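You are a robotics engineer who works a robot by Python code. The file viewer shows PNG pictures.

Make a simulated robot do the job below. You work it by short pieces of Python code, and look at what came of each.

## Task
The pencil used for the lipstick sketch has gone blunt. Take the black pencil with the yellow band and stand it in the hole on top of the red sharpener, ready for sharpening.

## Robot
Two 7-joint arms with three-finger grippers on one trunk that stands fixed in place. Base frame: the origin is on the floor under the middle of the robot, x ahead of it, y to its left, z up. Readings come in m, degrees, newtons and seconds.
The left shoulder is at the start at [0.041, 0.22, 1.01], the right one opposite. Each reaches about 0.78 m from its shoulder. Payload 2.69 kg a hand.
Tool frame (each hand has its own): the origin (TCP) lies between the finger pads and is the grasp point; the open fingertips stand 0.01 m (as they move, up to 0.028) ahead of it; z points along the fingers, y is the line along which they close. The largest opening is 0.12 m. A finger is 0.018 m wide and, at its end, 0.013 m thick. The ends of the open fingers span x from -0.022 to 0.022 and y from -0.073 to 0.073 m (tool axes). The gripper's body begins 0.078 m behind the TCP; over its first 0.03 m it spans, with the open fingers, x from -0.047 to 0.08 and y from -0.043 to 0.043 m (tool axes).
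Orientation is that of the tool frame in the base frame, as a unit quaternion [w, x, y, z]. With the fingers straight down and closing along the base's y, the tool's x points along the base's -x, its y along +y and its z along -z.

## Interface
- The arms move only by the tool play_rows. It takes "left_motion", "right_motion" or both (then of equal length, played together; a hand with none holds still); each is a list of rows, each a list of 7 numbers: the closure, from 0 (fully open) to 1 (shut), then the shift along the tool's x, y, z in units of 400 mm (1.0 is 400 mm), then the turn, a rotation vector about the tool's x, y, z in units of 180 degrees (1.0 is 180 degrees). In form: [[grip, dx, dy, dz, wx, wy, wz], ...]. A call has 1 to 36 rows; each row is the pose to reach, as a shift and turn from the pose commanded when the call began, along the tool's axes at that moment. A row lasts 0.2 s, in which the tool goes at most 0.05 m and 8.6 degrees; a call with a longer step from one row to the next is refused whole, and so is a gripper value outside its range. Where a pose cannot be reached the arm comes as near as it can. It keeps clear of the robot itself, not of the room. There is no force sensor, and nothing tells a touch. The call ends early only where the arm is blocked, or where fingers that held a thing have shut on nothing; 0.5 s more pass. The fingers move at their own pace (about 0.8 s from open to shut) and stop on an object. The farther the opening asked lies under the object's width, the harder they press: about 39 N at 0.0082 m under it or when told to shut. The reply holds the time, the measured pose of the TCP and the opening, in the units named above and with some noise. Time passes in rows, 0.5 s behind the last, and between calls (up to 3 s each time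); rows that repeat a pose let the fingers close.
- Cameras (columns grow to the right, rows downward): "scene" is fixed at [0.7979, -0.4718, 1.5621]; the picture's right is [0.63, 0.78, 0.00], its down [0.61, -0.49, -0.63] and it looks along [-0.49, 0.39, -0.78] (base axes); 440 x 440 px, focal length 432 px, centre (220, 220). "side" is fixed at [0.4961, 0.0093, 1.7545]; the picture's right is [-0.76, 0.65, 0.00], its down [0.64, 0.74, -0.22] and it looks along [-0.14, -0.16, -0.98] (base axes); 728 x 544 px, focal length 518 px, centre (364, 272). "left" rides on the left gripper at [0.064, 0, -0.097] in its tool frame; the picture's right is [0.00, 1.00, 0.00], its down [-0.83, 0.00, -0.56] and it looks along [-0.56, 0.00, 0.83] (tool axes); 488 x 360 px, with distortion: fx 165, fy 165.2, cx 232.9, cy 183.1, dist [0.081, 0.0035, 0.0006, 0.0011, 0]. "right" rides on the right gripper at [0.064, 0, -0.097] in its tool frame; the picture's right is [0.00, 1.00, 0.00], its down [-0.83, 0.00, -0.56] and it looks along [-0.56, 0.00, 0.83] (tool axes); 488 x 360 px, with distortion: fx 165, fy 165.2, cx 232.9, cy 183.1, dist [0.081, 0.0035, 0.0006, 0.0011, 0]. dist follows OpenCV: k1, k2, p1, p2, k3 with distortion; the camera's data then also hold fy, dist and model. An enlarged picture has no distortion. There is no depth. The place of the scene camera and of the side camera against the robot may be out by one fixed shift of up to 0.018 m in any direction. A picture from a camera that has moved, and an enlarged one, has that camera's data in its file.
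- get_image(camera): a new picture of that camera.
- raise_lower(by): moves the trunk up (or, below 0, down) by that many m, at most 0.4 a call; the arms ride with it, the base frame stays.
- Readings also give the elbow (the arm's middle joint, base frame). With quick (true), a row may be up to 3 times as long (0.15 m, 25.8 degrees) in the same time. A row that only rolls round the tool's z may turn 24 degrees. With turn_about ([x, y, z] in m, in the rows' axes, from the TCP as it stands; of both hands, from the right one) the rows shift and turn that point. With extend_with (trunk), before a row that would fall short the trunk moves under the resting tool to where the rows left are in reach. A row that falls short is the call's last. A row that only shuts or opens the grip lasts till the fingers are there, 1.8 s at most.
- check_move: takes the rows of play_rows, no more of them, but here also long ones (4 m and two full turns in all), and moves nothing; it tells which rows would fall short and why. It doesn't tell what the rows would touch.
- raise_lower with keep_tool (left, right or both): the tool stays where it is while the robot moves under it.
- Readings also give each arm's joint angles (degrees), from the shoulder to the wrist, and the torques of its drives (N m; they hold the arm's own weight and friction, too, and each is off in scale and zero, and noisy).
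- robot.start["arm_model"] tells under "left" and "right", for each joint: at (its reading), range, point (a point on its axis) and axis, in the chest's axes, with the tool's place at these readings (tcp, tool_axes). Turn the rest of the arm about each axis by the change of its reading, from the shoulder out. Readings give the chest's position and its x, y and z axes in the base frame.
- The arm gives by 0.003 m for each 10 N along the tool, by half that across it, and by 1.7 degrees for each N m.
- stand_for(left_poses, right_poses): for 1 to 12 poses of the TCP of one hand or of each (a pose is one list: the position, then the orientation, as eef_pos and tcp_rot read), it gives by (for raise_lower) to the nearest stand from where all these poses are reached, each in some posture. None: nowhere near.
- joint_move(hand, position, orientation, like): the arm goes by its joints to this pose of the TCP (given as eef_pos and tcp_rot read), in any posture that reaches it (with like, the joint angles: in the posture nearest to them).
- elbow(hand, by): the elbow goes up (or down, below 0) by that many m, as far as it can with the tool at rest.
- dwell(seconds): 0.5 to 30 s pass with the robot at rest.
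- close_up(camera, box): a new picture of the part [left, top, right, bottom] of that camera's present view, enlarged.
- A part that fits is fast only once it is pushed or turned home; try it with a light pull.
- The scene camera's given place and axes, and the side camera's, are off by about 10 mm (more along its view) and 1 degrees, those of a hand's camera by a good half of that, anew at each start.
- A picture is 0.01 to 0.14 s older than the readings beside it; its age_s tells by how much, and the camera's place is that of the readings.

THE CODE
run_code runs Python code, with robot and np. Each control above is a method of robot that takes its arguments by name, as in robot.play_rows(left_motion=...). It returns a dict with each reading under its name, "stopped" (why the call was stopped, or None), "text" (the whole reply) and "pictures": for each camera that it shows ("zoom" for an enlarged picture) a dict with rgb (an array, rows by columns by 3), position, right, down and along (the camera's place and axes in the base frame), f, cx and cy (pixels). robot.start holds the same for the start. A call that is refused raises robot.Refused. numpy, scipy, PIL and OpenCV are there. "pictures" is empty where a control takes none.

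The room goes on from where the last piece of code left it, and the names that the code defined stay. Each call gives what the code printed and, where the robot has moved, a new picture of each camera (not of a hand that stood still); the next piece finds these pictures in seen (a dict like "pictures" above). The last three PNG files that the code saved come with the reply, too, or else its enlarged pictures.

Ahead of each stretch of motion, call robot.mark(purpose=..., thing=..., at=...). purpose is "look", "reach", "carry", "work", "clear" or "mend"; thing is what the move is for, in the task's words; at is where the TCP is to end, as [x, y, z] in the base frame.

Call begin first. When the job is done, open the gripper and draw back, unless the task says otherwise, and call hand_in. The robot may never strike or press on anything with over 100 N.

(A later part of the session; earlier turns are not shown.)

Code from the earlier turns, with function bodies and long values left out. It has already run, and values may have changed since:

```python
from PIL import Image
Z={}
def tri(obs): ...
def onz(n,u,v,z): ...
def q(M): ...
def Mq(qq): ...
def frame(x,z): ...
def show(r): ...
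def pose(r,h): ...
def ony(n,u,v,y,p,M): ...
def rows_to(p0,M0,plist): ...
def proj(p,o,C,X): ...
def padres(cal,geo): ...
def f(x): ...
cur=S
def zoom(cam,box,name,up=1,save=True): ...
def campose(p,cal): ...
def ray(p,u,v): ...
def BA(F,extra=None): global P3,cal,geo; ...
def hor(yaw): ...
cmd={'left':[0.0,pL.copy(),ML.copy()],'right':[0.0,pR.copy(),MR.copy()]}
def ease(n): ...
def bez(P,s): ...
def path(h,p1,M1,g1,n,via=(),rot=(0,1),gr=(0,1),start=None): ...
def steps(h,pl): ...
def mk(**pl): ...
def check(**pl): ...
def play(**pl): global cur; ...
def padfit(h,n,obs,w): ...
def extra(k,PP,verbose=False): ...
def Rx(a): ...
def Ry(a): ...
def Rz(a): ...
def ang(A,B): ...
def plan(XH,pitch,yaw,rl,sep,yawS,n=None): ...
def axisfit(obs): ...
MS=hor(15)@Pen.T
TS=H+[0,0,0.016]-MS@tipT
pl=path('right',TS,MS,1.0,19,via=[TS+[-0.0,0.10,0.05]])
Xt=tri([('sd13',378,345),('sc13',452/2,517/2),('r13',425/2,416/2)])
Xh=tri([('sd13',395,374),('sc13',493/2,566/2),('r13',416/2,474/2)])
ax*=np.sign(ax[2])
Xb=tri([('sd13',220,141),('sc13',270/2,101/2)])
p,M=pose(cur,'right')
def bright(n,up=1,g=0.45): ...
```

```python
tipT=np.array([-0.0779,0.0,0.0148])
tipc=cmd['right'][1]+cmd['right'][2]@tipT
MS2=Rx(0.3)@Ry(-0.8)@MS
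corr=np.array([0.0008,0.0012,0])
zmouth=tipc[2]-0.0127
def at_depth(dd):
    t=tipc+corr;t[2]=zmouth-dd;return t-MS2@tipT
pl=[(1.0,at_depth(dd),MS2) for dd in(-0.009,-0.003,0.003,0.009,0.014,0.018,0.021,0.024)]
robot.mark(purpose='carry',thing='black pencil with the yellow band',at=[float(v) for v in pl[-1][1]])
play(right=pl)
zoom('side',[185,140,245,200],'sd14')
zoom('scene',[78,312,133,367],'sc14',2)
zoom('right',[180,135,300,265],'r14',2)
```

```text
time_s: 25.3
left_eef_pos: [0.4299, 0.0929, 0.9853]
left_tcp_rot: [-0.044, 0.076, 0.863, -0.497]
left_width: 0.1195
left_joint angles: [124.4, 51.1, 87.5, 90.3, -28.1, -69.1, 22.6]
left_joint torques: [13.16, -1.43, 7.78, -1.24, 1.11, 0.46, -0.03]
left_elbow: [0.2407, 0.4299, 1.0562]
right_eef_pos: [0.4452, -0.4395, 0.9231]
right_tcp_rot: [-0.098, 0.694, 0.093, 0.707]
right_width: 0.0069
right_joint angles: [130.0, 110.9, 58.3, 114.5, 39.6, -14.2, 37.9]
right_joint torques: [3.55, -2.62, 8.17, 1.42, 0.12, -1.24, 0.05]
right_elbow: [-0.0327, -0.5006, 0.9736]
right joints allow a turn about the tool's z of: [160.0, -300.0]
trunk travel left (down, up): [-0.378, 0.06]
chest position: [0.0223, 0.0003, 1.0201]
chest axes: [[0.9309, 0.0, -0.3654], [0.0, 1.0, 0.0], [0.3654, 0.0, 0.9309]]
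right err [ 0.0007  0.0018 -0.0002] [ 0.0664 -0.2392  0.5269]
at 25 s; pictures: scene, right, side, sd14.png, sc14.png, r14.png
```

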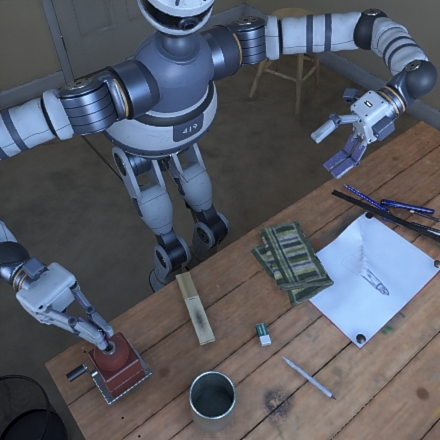

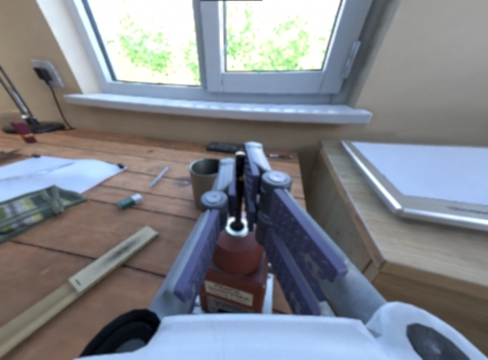

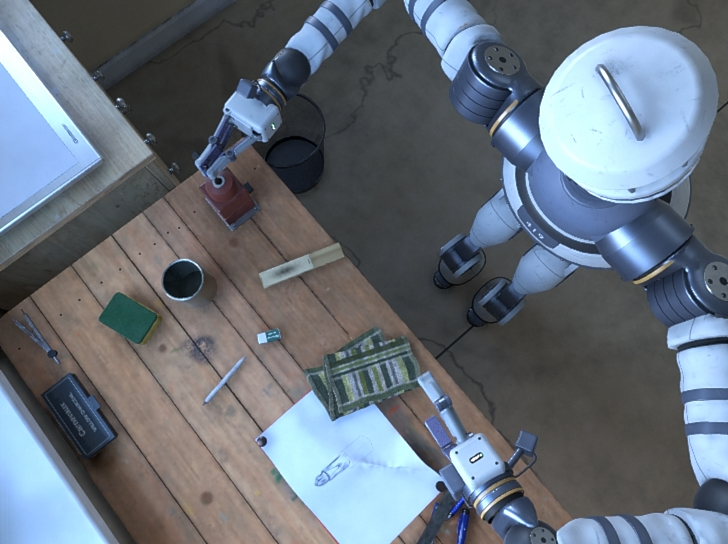

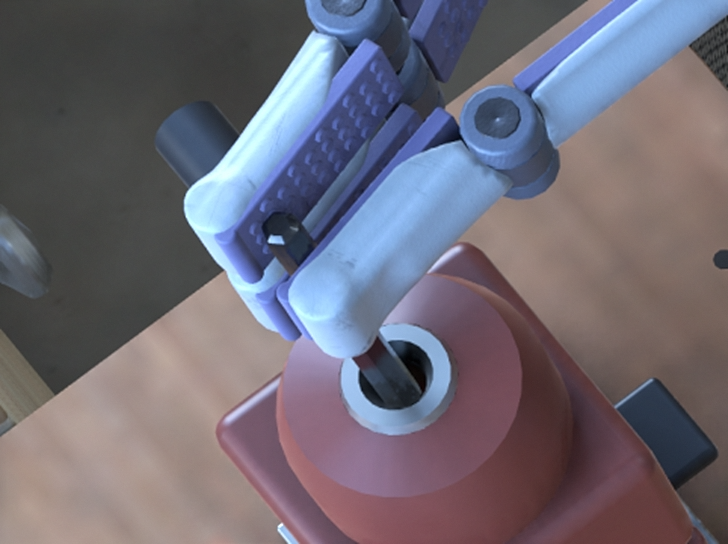

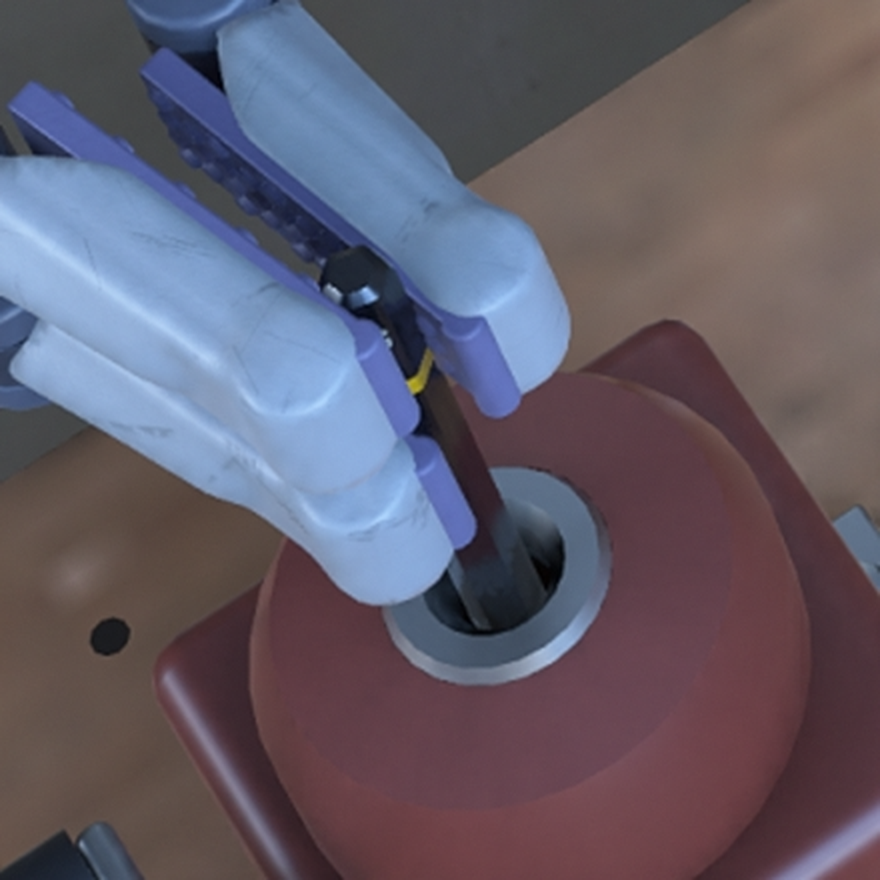

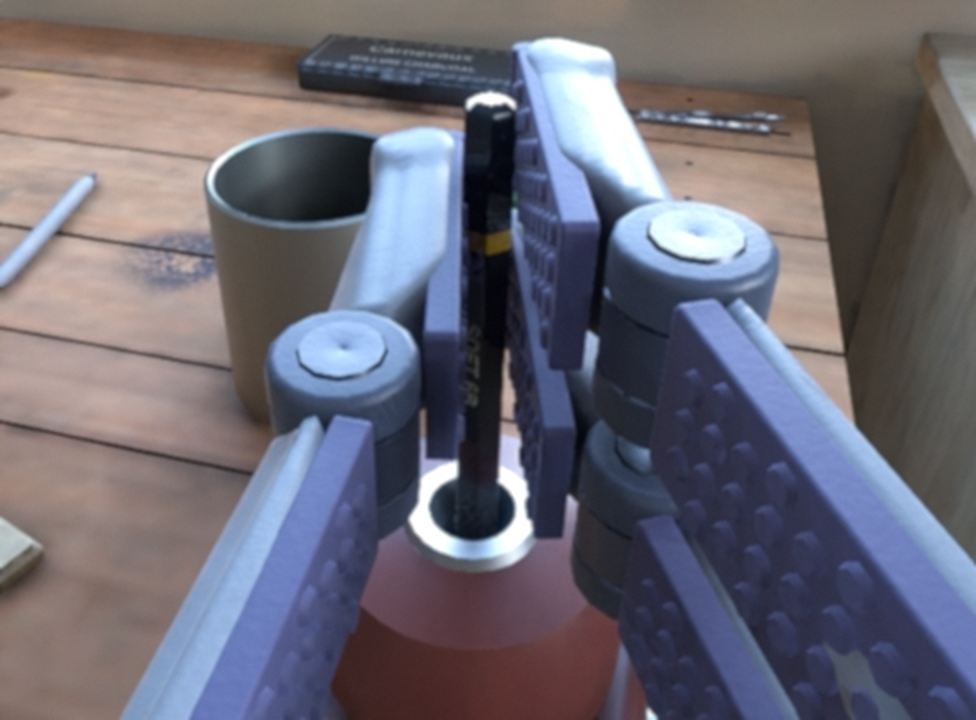

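```python
zoom('right',[195,265,275,322],'lab',2)
```

```text
at 25 s; pictures: lab.png
```

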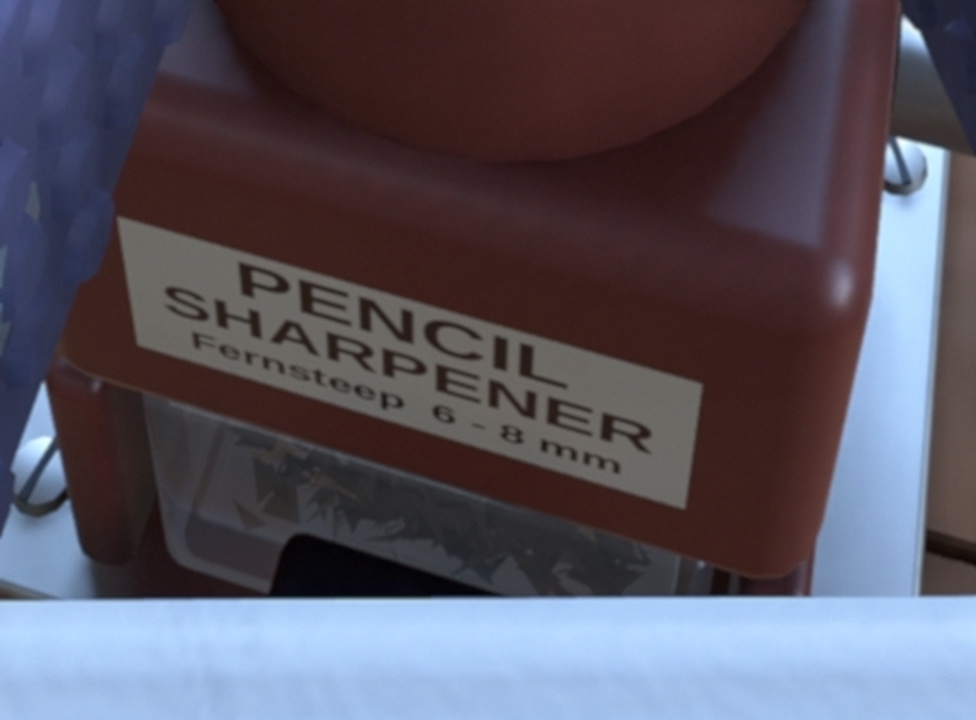

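```python
import io,contextlib
corr=np.array([0.0006,0.0008,0])
robot.mark(purpose='carry',thing='black pencil with the yellow band',at=[float(v) for v in at_depth(0.04)])
dep=0.024
while dep<0.0475:
    pl=[(1.0,at_depth(dep+0.002),MS2),(1.0,at_depth(dep+0.004),MS2)];dep+=0.004
    with contextlib.redirect_stdout(io.StringIO()): play(right=pl)
    e=pose(cur,'right')[0]-cmd['right'][1];tq=cur['right_joint torques']
    print(round(dep,3),e,tq,cur['stopped'],cur['right_width'])
    if cur['stopped'] or e[2]>0.0013 or abs(tq[5]+1.15)>0.6: break
zoom('side',[185,140,245,200],'sd15')
zoom('scene',[78,312,133,367],'sc15',2)
zoom('right',[180,135,300,265],'r15',2)
```

```text
0.028 [-0.0008  0.0004 -0.0013] [4.34, -3.4, 7.52, 1.53, 0.21, -1.18, -0.05] None 0.0069
0.032 [0.0001 0.0011 0.0006] [3.46, -2.98, 8.14, 1.41, 0.12, -1.2, 0.0] None 0.0069
0.036 [0.001  0.0007 0.0023] [0.49, -3.45, 4.71, 1.0, -0.19, 0.11, 0.07] None 0.0069
at 27 s; pictures: scene, right, side, sd15.png, sc15.png, r15.png
```

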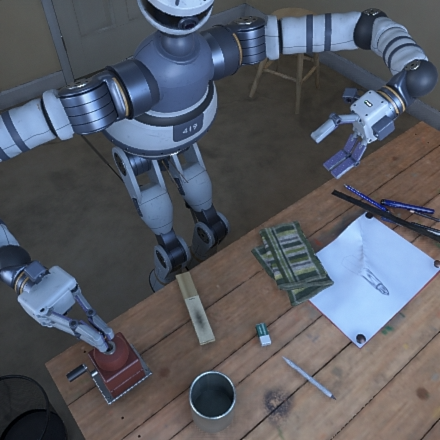

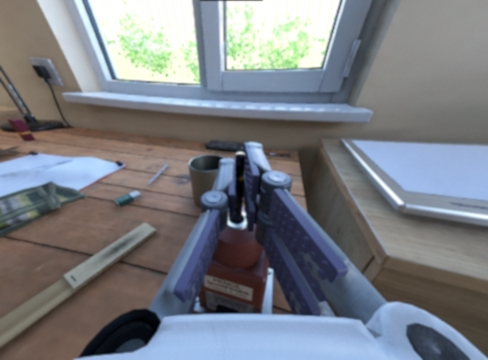

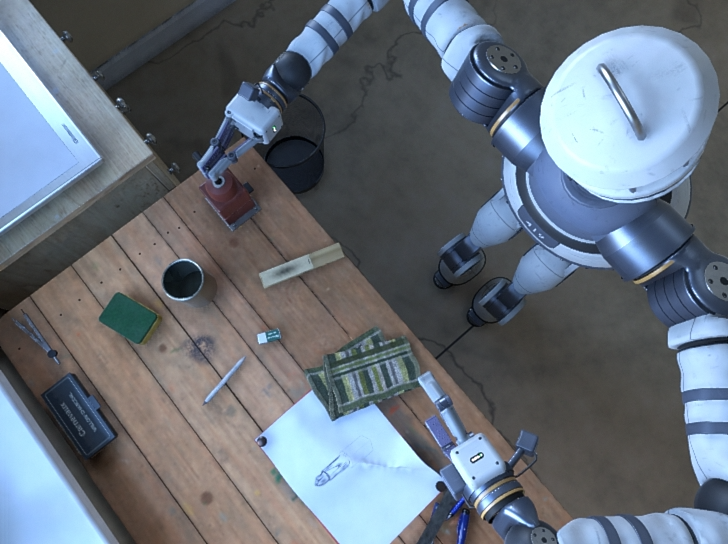

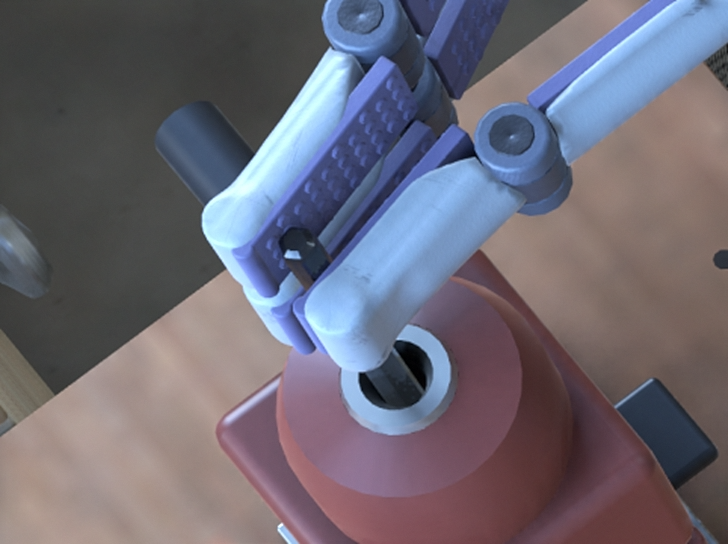

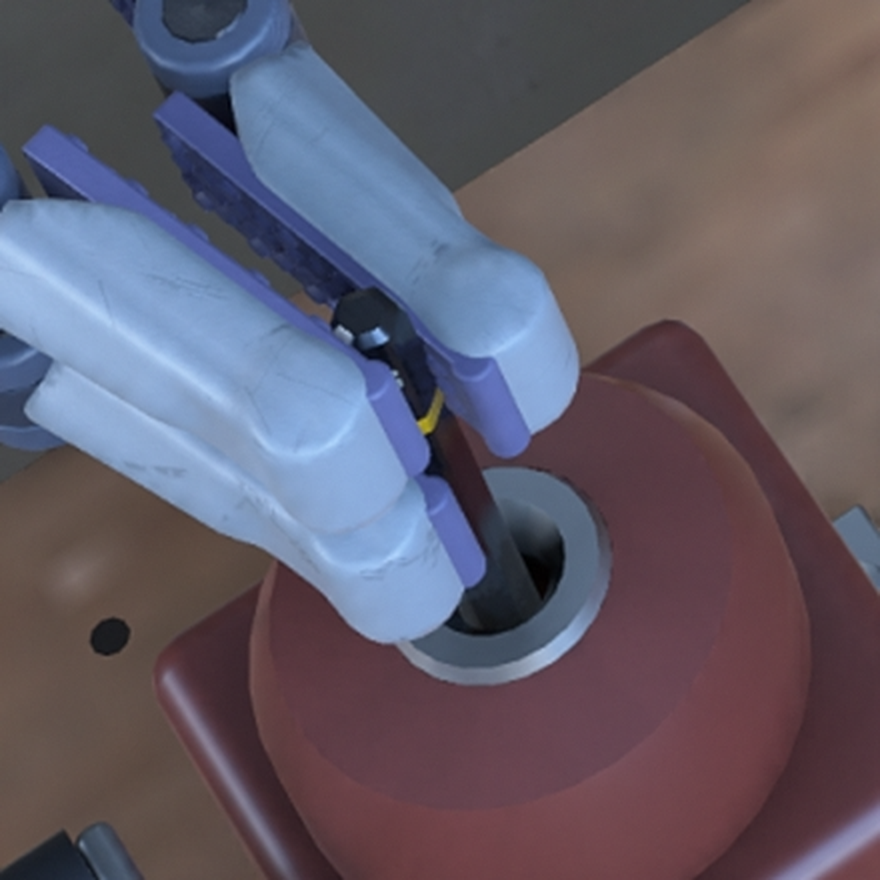

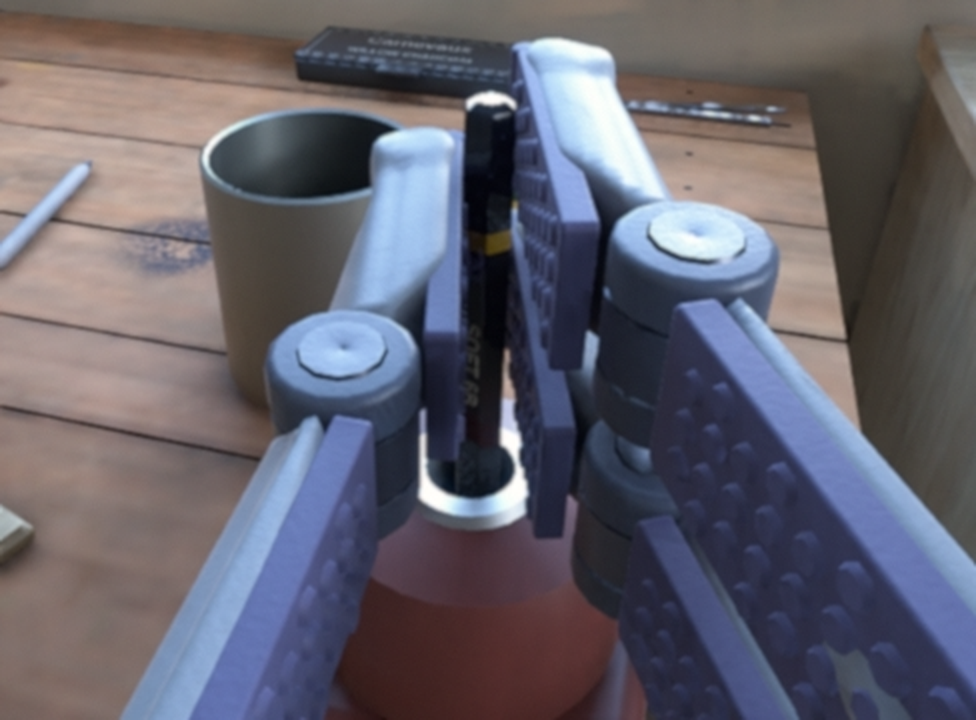

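```python
print(tri([('b',303,386),('c',345,172)]),tri([('b',342,150),('c',263,57)]),tri([('b',198,258),('c',203,270)]),tri([('g',371,261),('h',217,214)]))
print('butt',tri([('sd15',298,243),('sc15',362/2,312/2)]))
p,M=pose(cur,'right');print(p+M@tipT)
T0=cmd['right'][1].copy()
T1=T0-0.10*MS2[:,2]+[0,0,0.05]
pl=[(0.7,T0,MS2)]+path('right',T1,MS2,0.0,6,via=[T0-0.06*MS2[:,2]+[0,0,0.008]],gr=(0.2,0.8),start=(0.7,T0,MS2))
check(right=pl)
```

```text
(array([ 0.4932, -0.4058,  0.8338]), [0.0002, 0.0002]) (array([ 0.4483, -0.4213,  0.8979]), [0.0165, 0.0165]) (array([ 0.4926, -0.4677,  0.8325]), [0.0005, 0.0005]) (array([ 0.4592, -0.4373,  0.8661]), [0.0002, 0.0002])
butt (array([ 0.4598, -0.4379,  0.9299]), [0.0005, 0.0005])
[ 0.4615 -0.4364  0.8361]
{'right': (np.float64(0.024082754252482474), np.float64(0.0))} every row is in reach
at 27 s; pictures: scene, side
```

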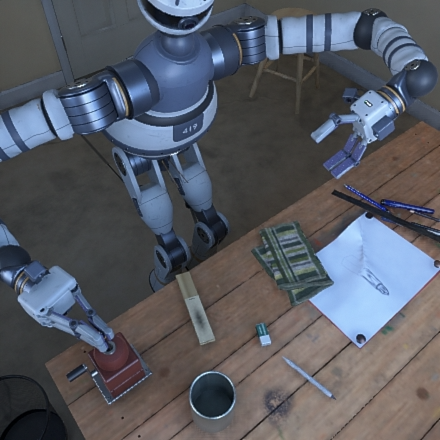

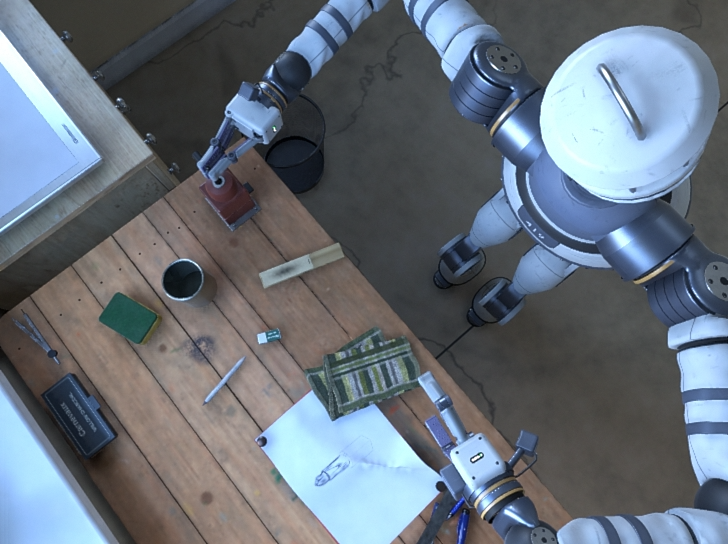

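```python
robot.mark(purpose='clear',thing='black pencil with the yellow band',at=[float(v) for v in T1])
play(right=pl)
zoom('side',[185,140,245,200],'sd16')
zoom('scene',[78,312,133,367],'sc16',2)
zoom('right',[180,130,300,260],'r16',2)
```

```text
time_s: 29.8
left_eef_pos: [0.4299, 0.0929, 0.9853]
left_tcp_rot: [-0.044, 0.076, 0.863, -0.497]
left_width: 0.1195
left_joint angles: [124.4, 51.1, 87.5, 90.3, -28.1, -69.1, 22.6]
left_joint torques: [13.72, -1.03, 7.44, -1.41, 1.03, 0.46, 0.04]
left_elbow: [0.2407, 0.4299, 1.0562]
right_eef_pos: [0.3494, -0.466, 0.9586]
right_tcp_rot: [-0.092, 0.697, 0.09, 0.705]
right_width: 0.1195
right_joint angles: [104.9, 128.7, 80.5, 121.9, 29.6, -26.1, 53.5]
right_joint torques: [-0.02, 1.98, 7.12, 0.71, 0.42, -0.97, -0.07]
right_elbow: [-0.1217, -0.4651, 1.0243]
right joints allow a turn about the tool's z of: [150.0, -310.0]
trunk travel left (down, up): [-0.378, 0.06]
chest position: [0.0217, -0.0005, 1.0201]
chest axes: [[0.9309, 0.0, -0.3654], [0.0, 1.0, 0.0], [0.3654, 0.0, 0.9309]]
right err [ 0.0017  0.0015 -0.0012] [-0.2227  0.1337 -0.2072]
at 30 s; pictures: scene, right, side, sd16.png, sc16.png, r16.png
```

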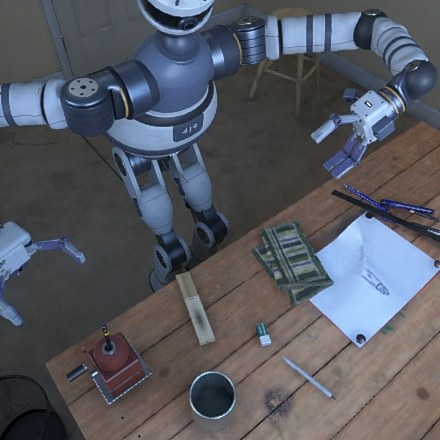

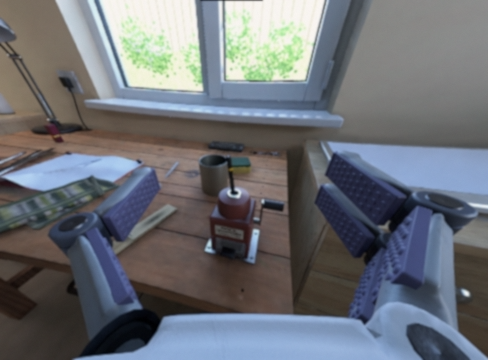

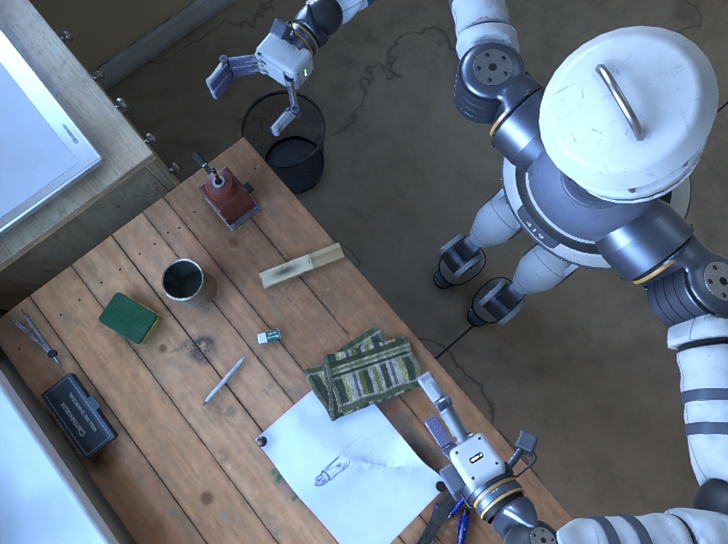

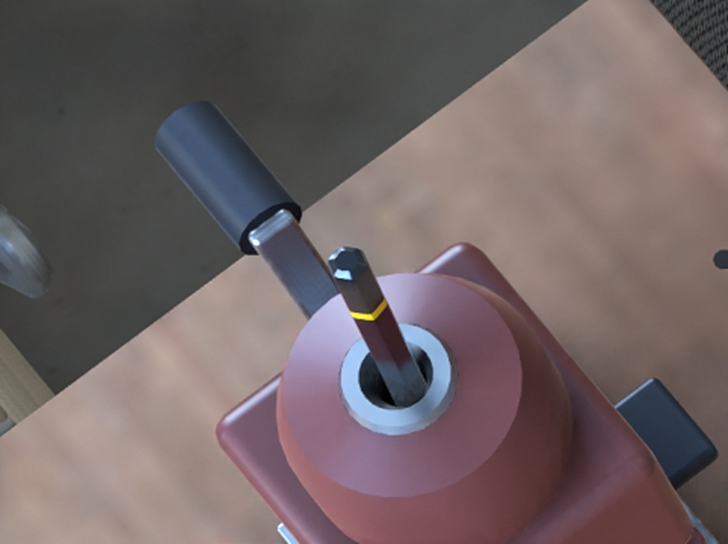

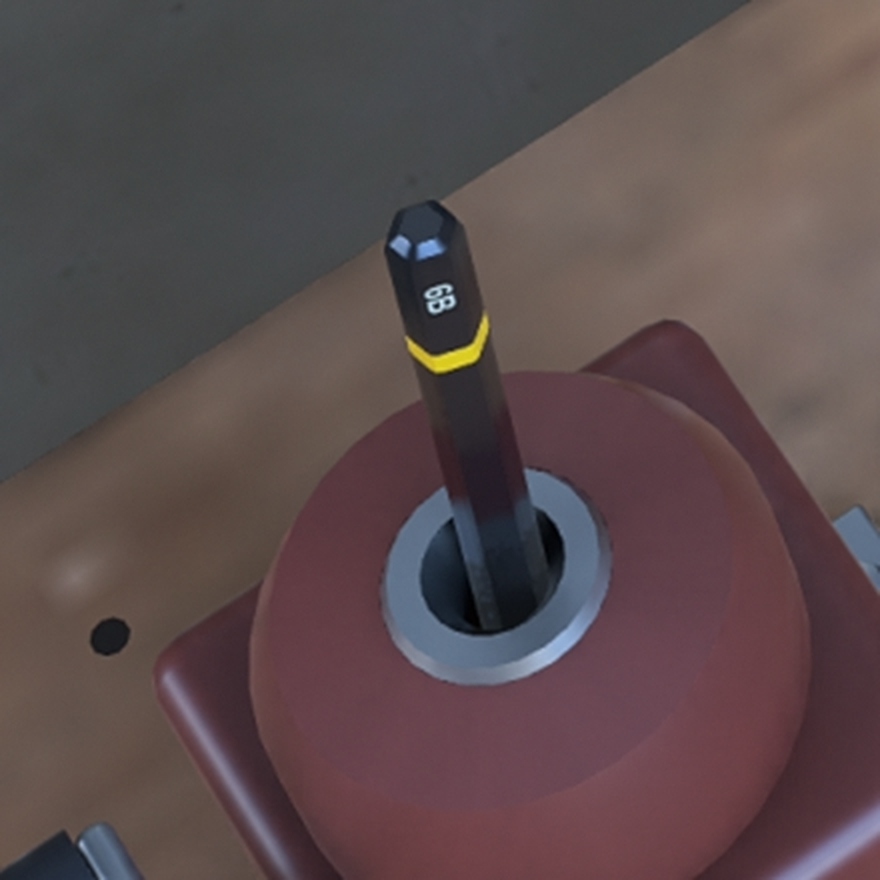

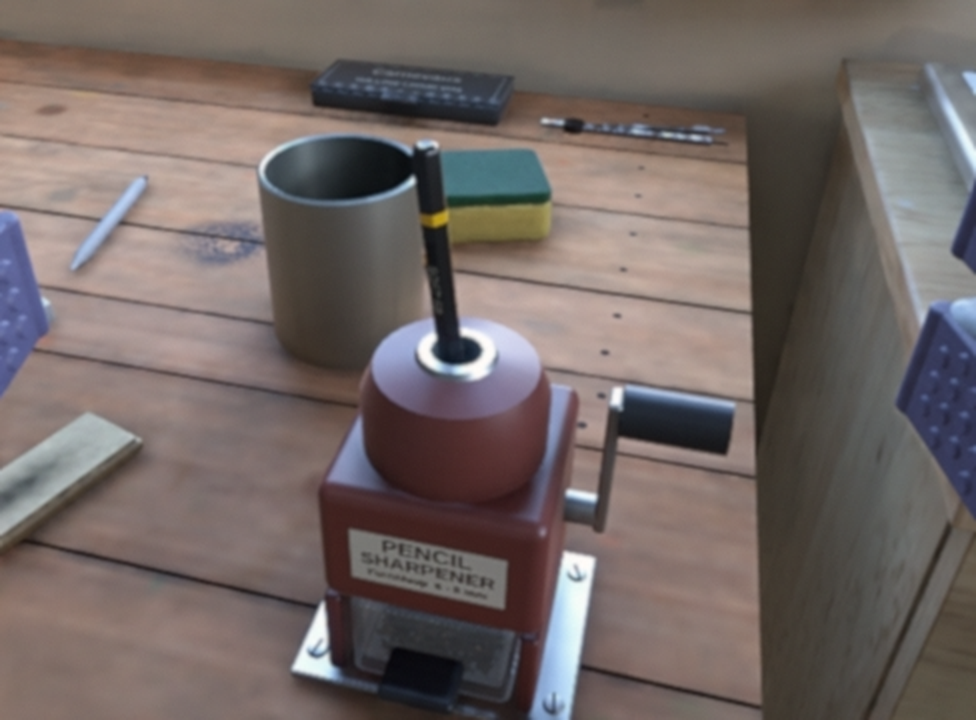

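```python
Xb=tri([('sd16',347,258),('sc16',422/2,222/2)]);Xh=tri([('sd16',395,374),('sc16',493/2,566/2)])
ax=axisfit([('sd16',(347,258),(402,377)),('sc16',(422/2,222/2),(502/2,560/2)),('r16',(426/2,146/2),(451/2,350/2))]);ax*=np.sign(ax[2])
print(Xb,Xh,ax,np.degrees(np.arccos(ax[2])),Xb[0]-0.0962*ax-Xh[0])
zoom('scene',[290,195,440,355],'sc17',2)
zoom('side',[245,370,485,544],'sd17')
zoom('right',[0,135,170,215],'r17',2)
```

```text
axis res deg [0.2863 0.4153 0.4928]
(array([ 0.4549, -0.429 ,  0.9304]), [0.0001, 0.0001]) (array([ 0.4594, -0.4372,  0.8666]), [0.0002, 0.0002]) [-0.0567  0.1015  0.9932] 6.674756263530148 [ 0.001  -0.0016 -0.0317]
at 30 s; pictures: sc17.png, sd17.png, r17.png
```

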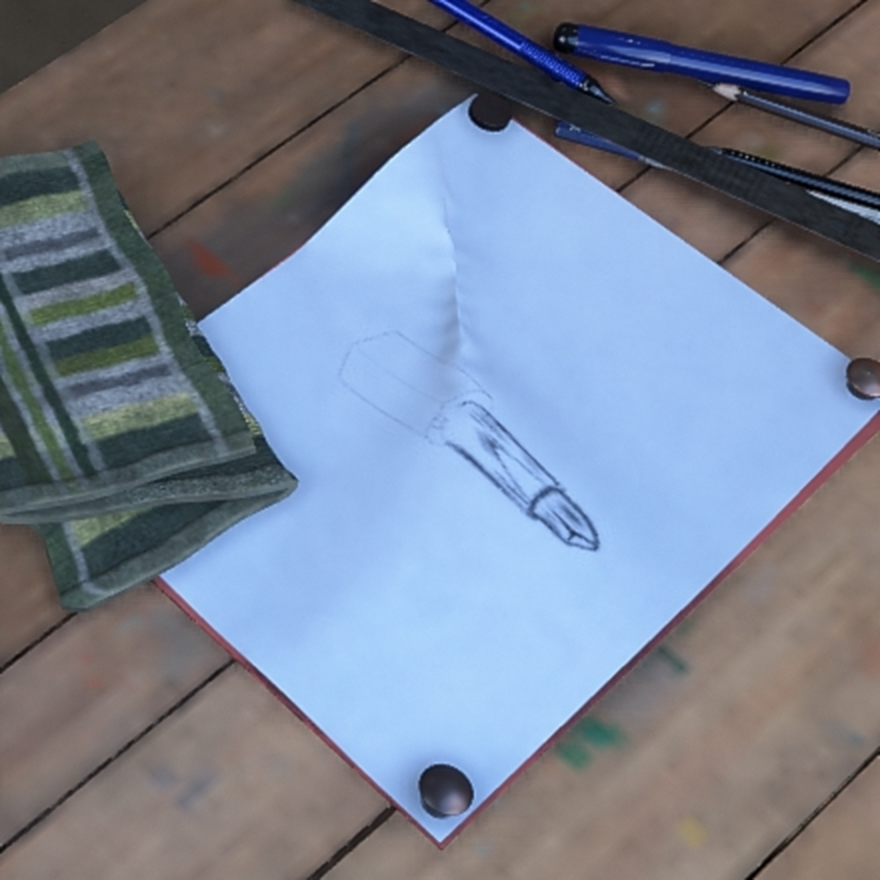

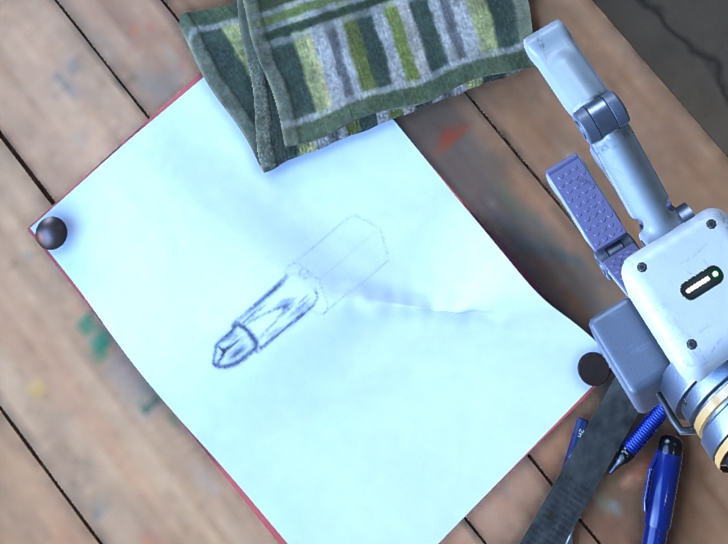

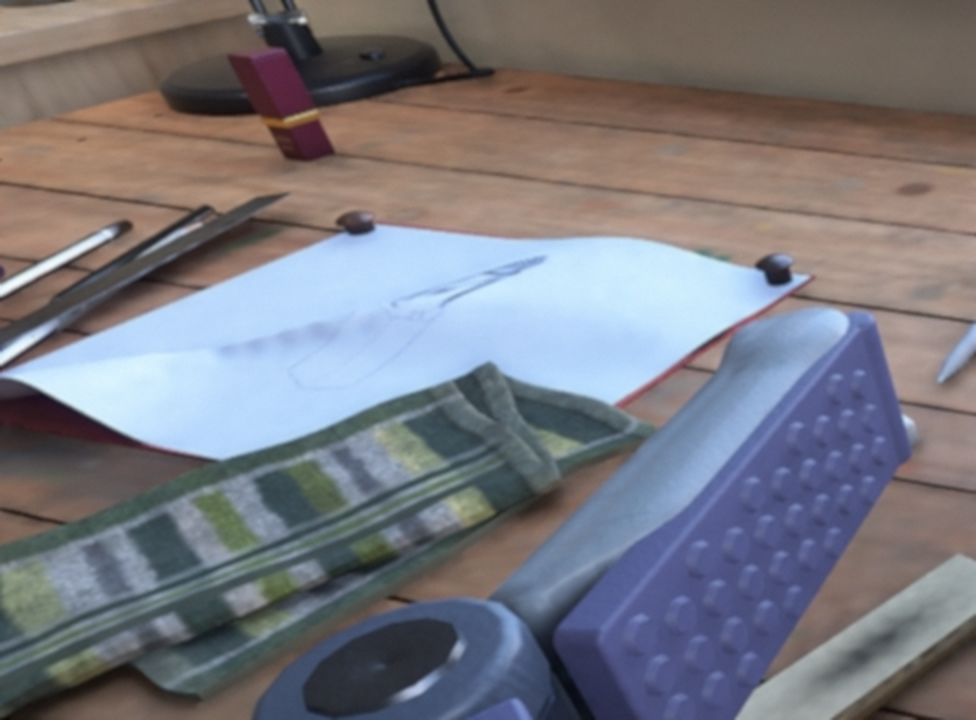

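Request:
hand_in()

```text
Handed in.
```

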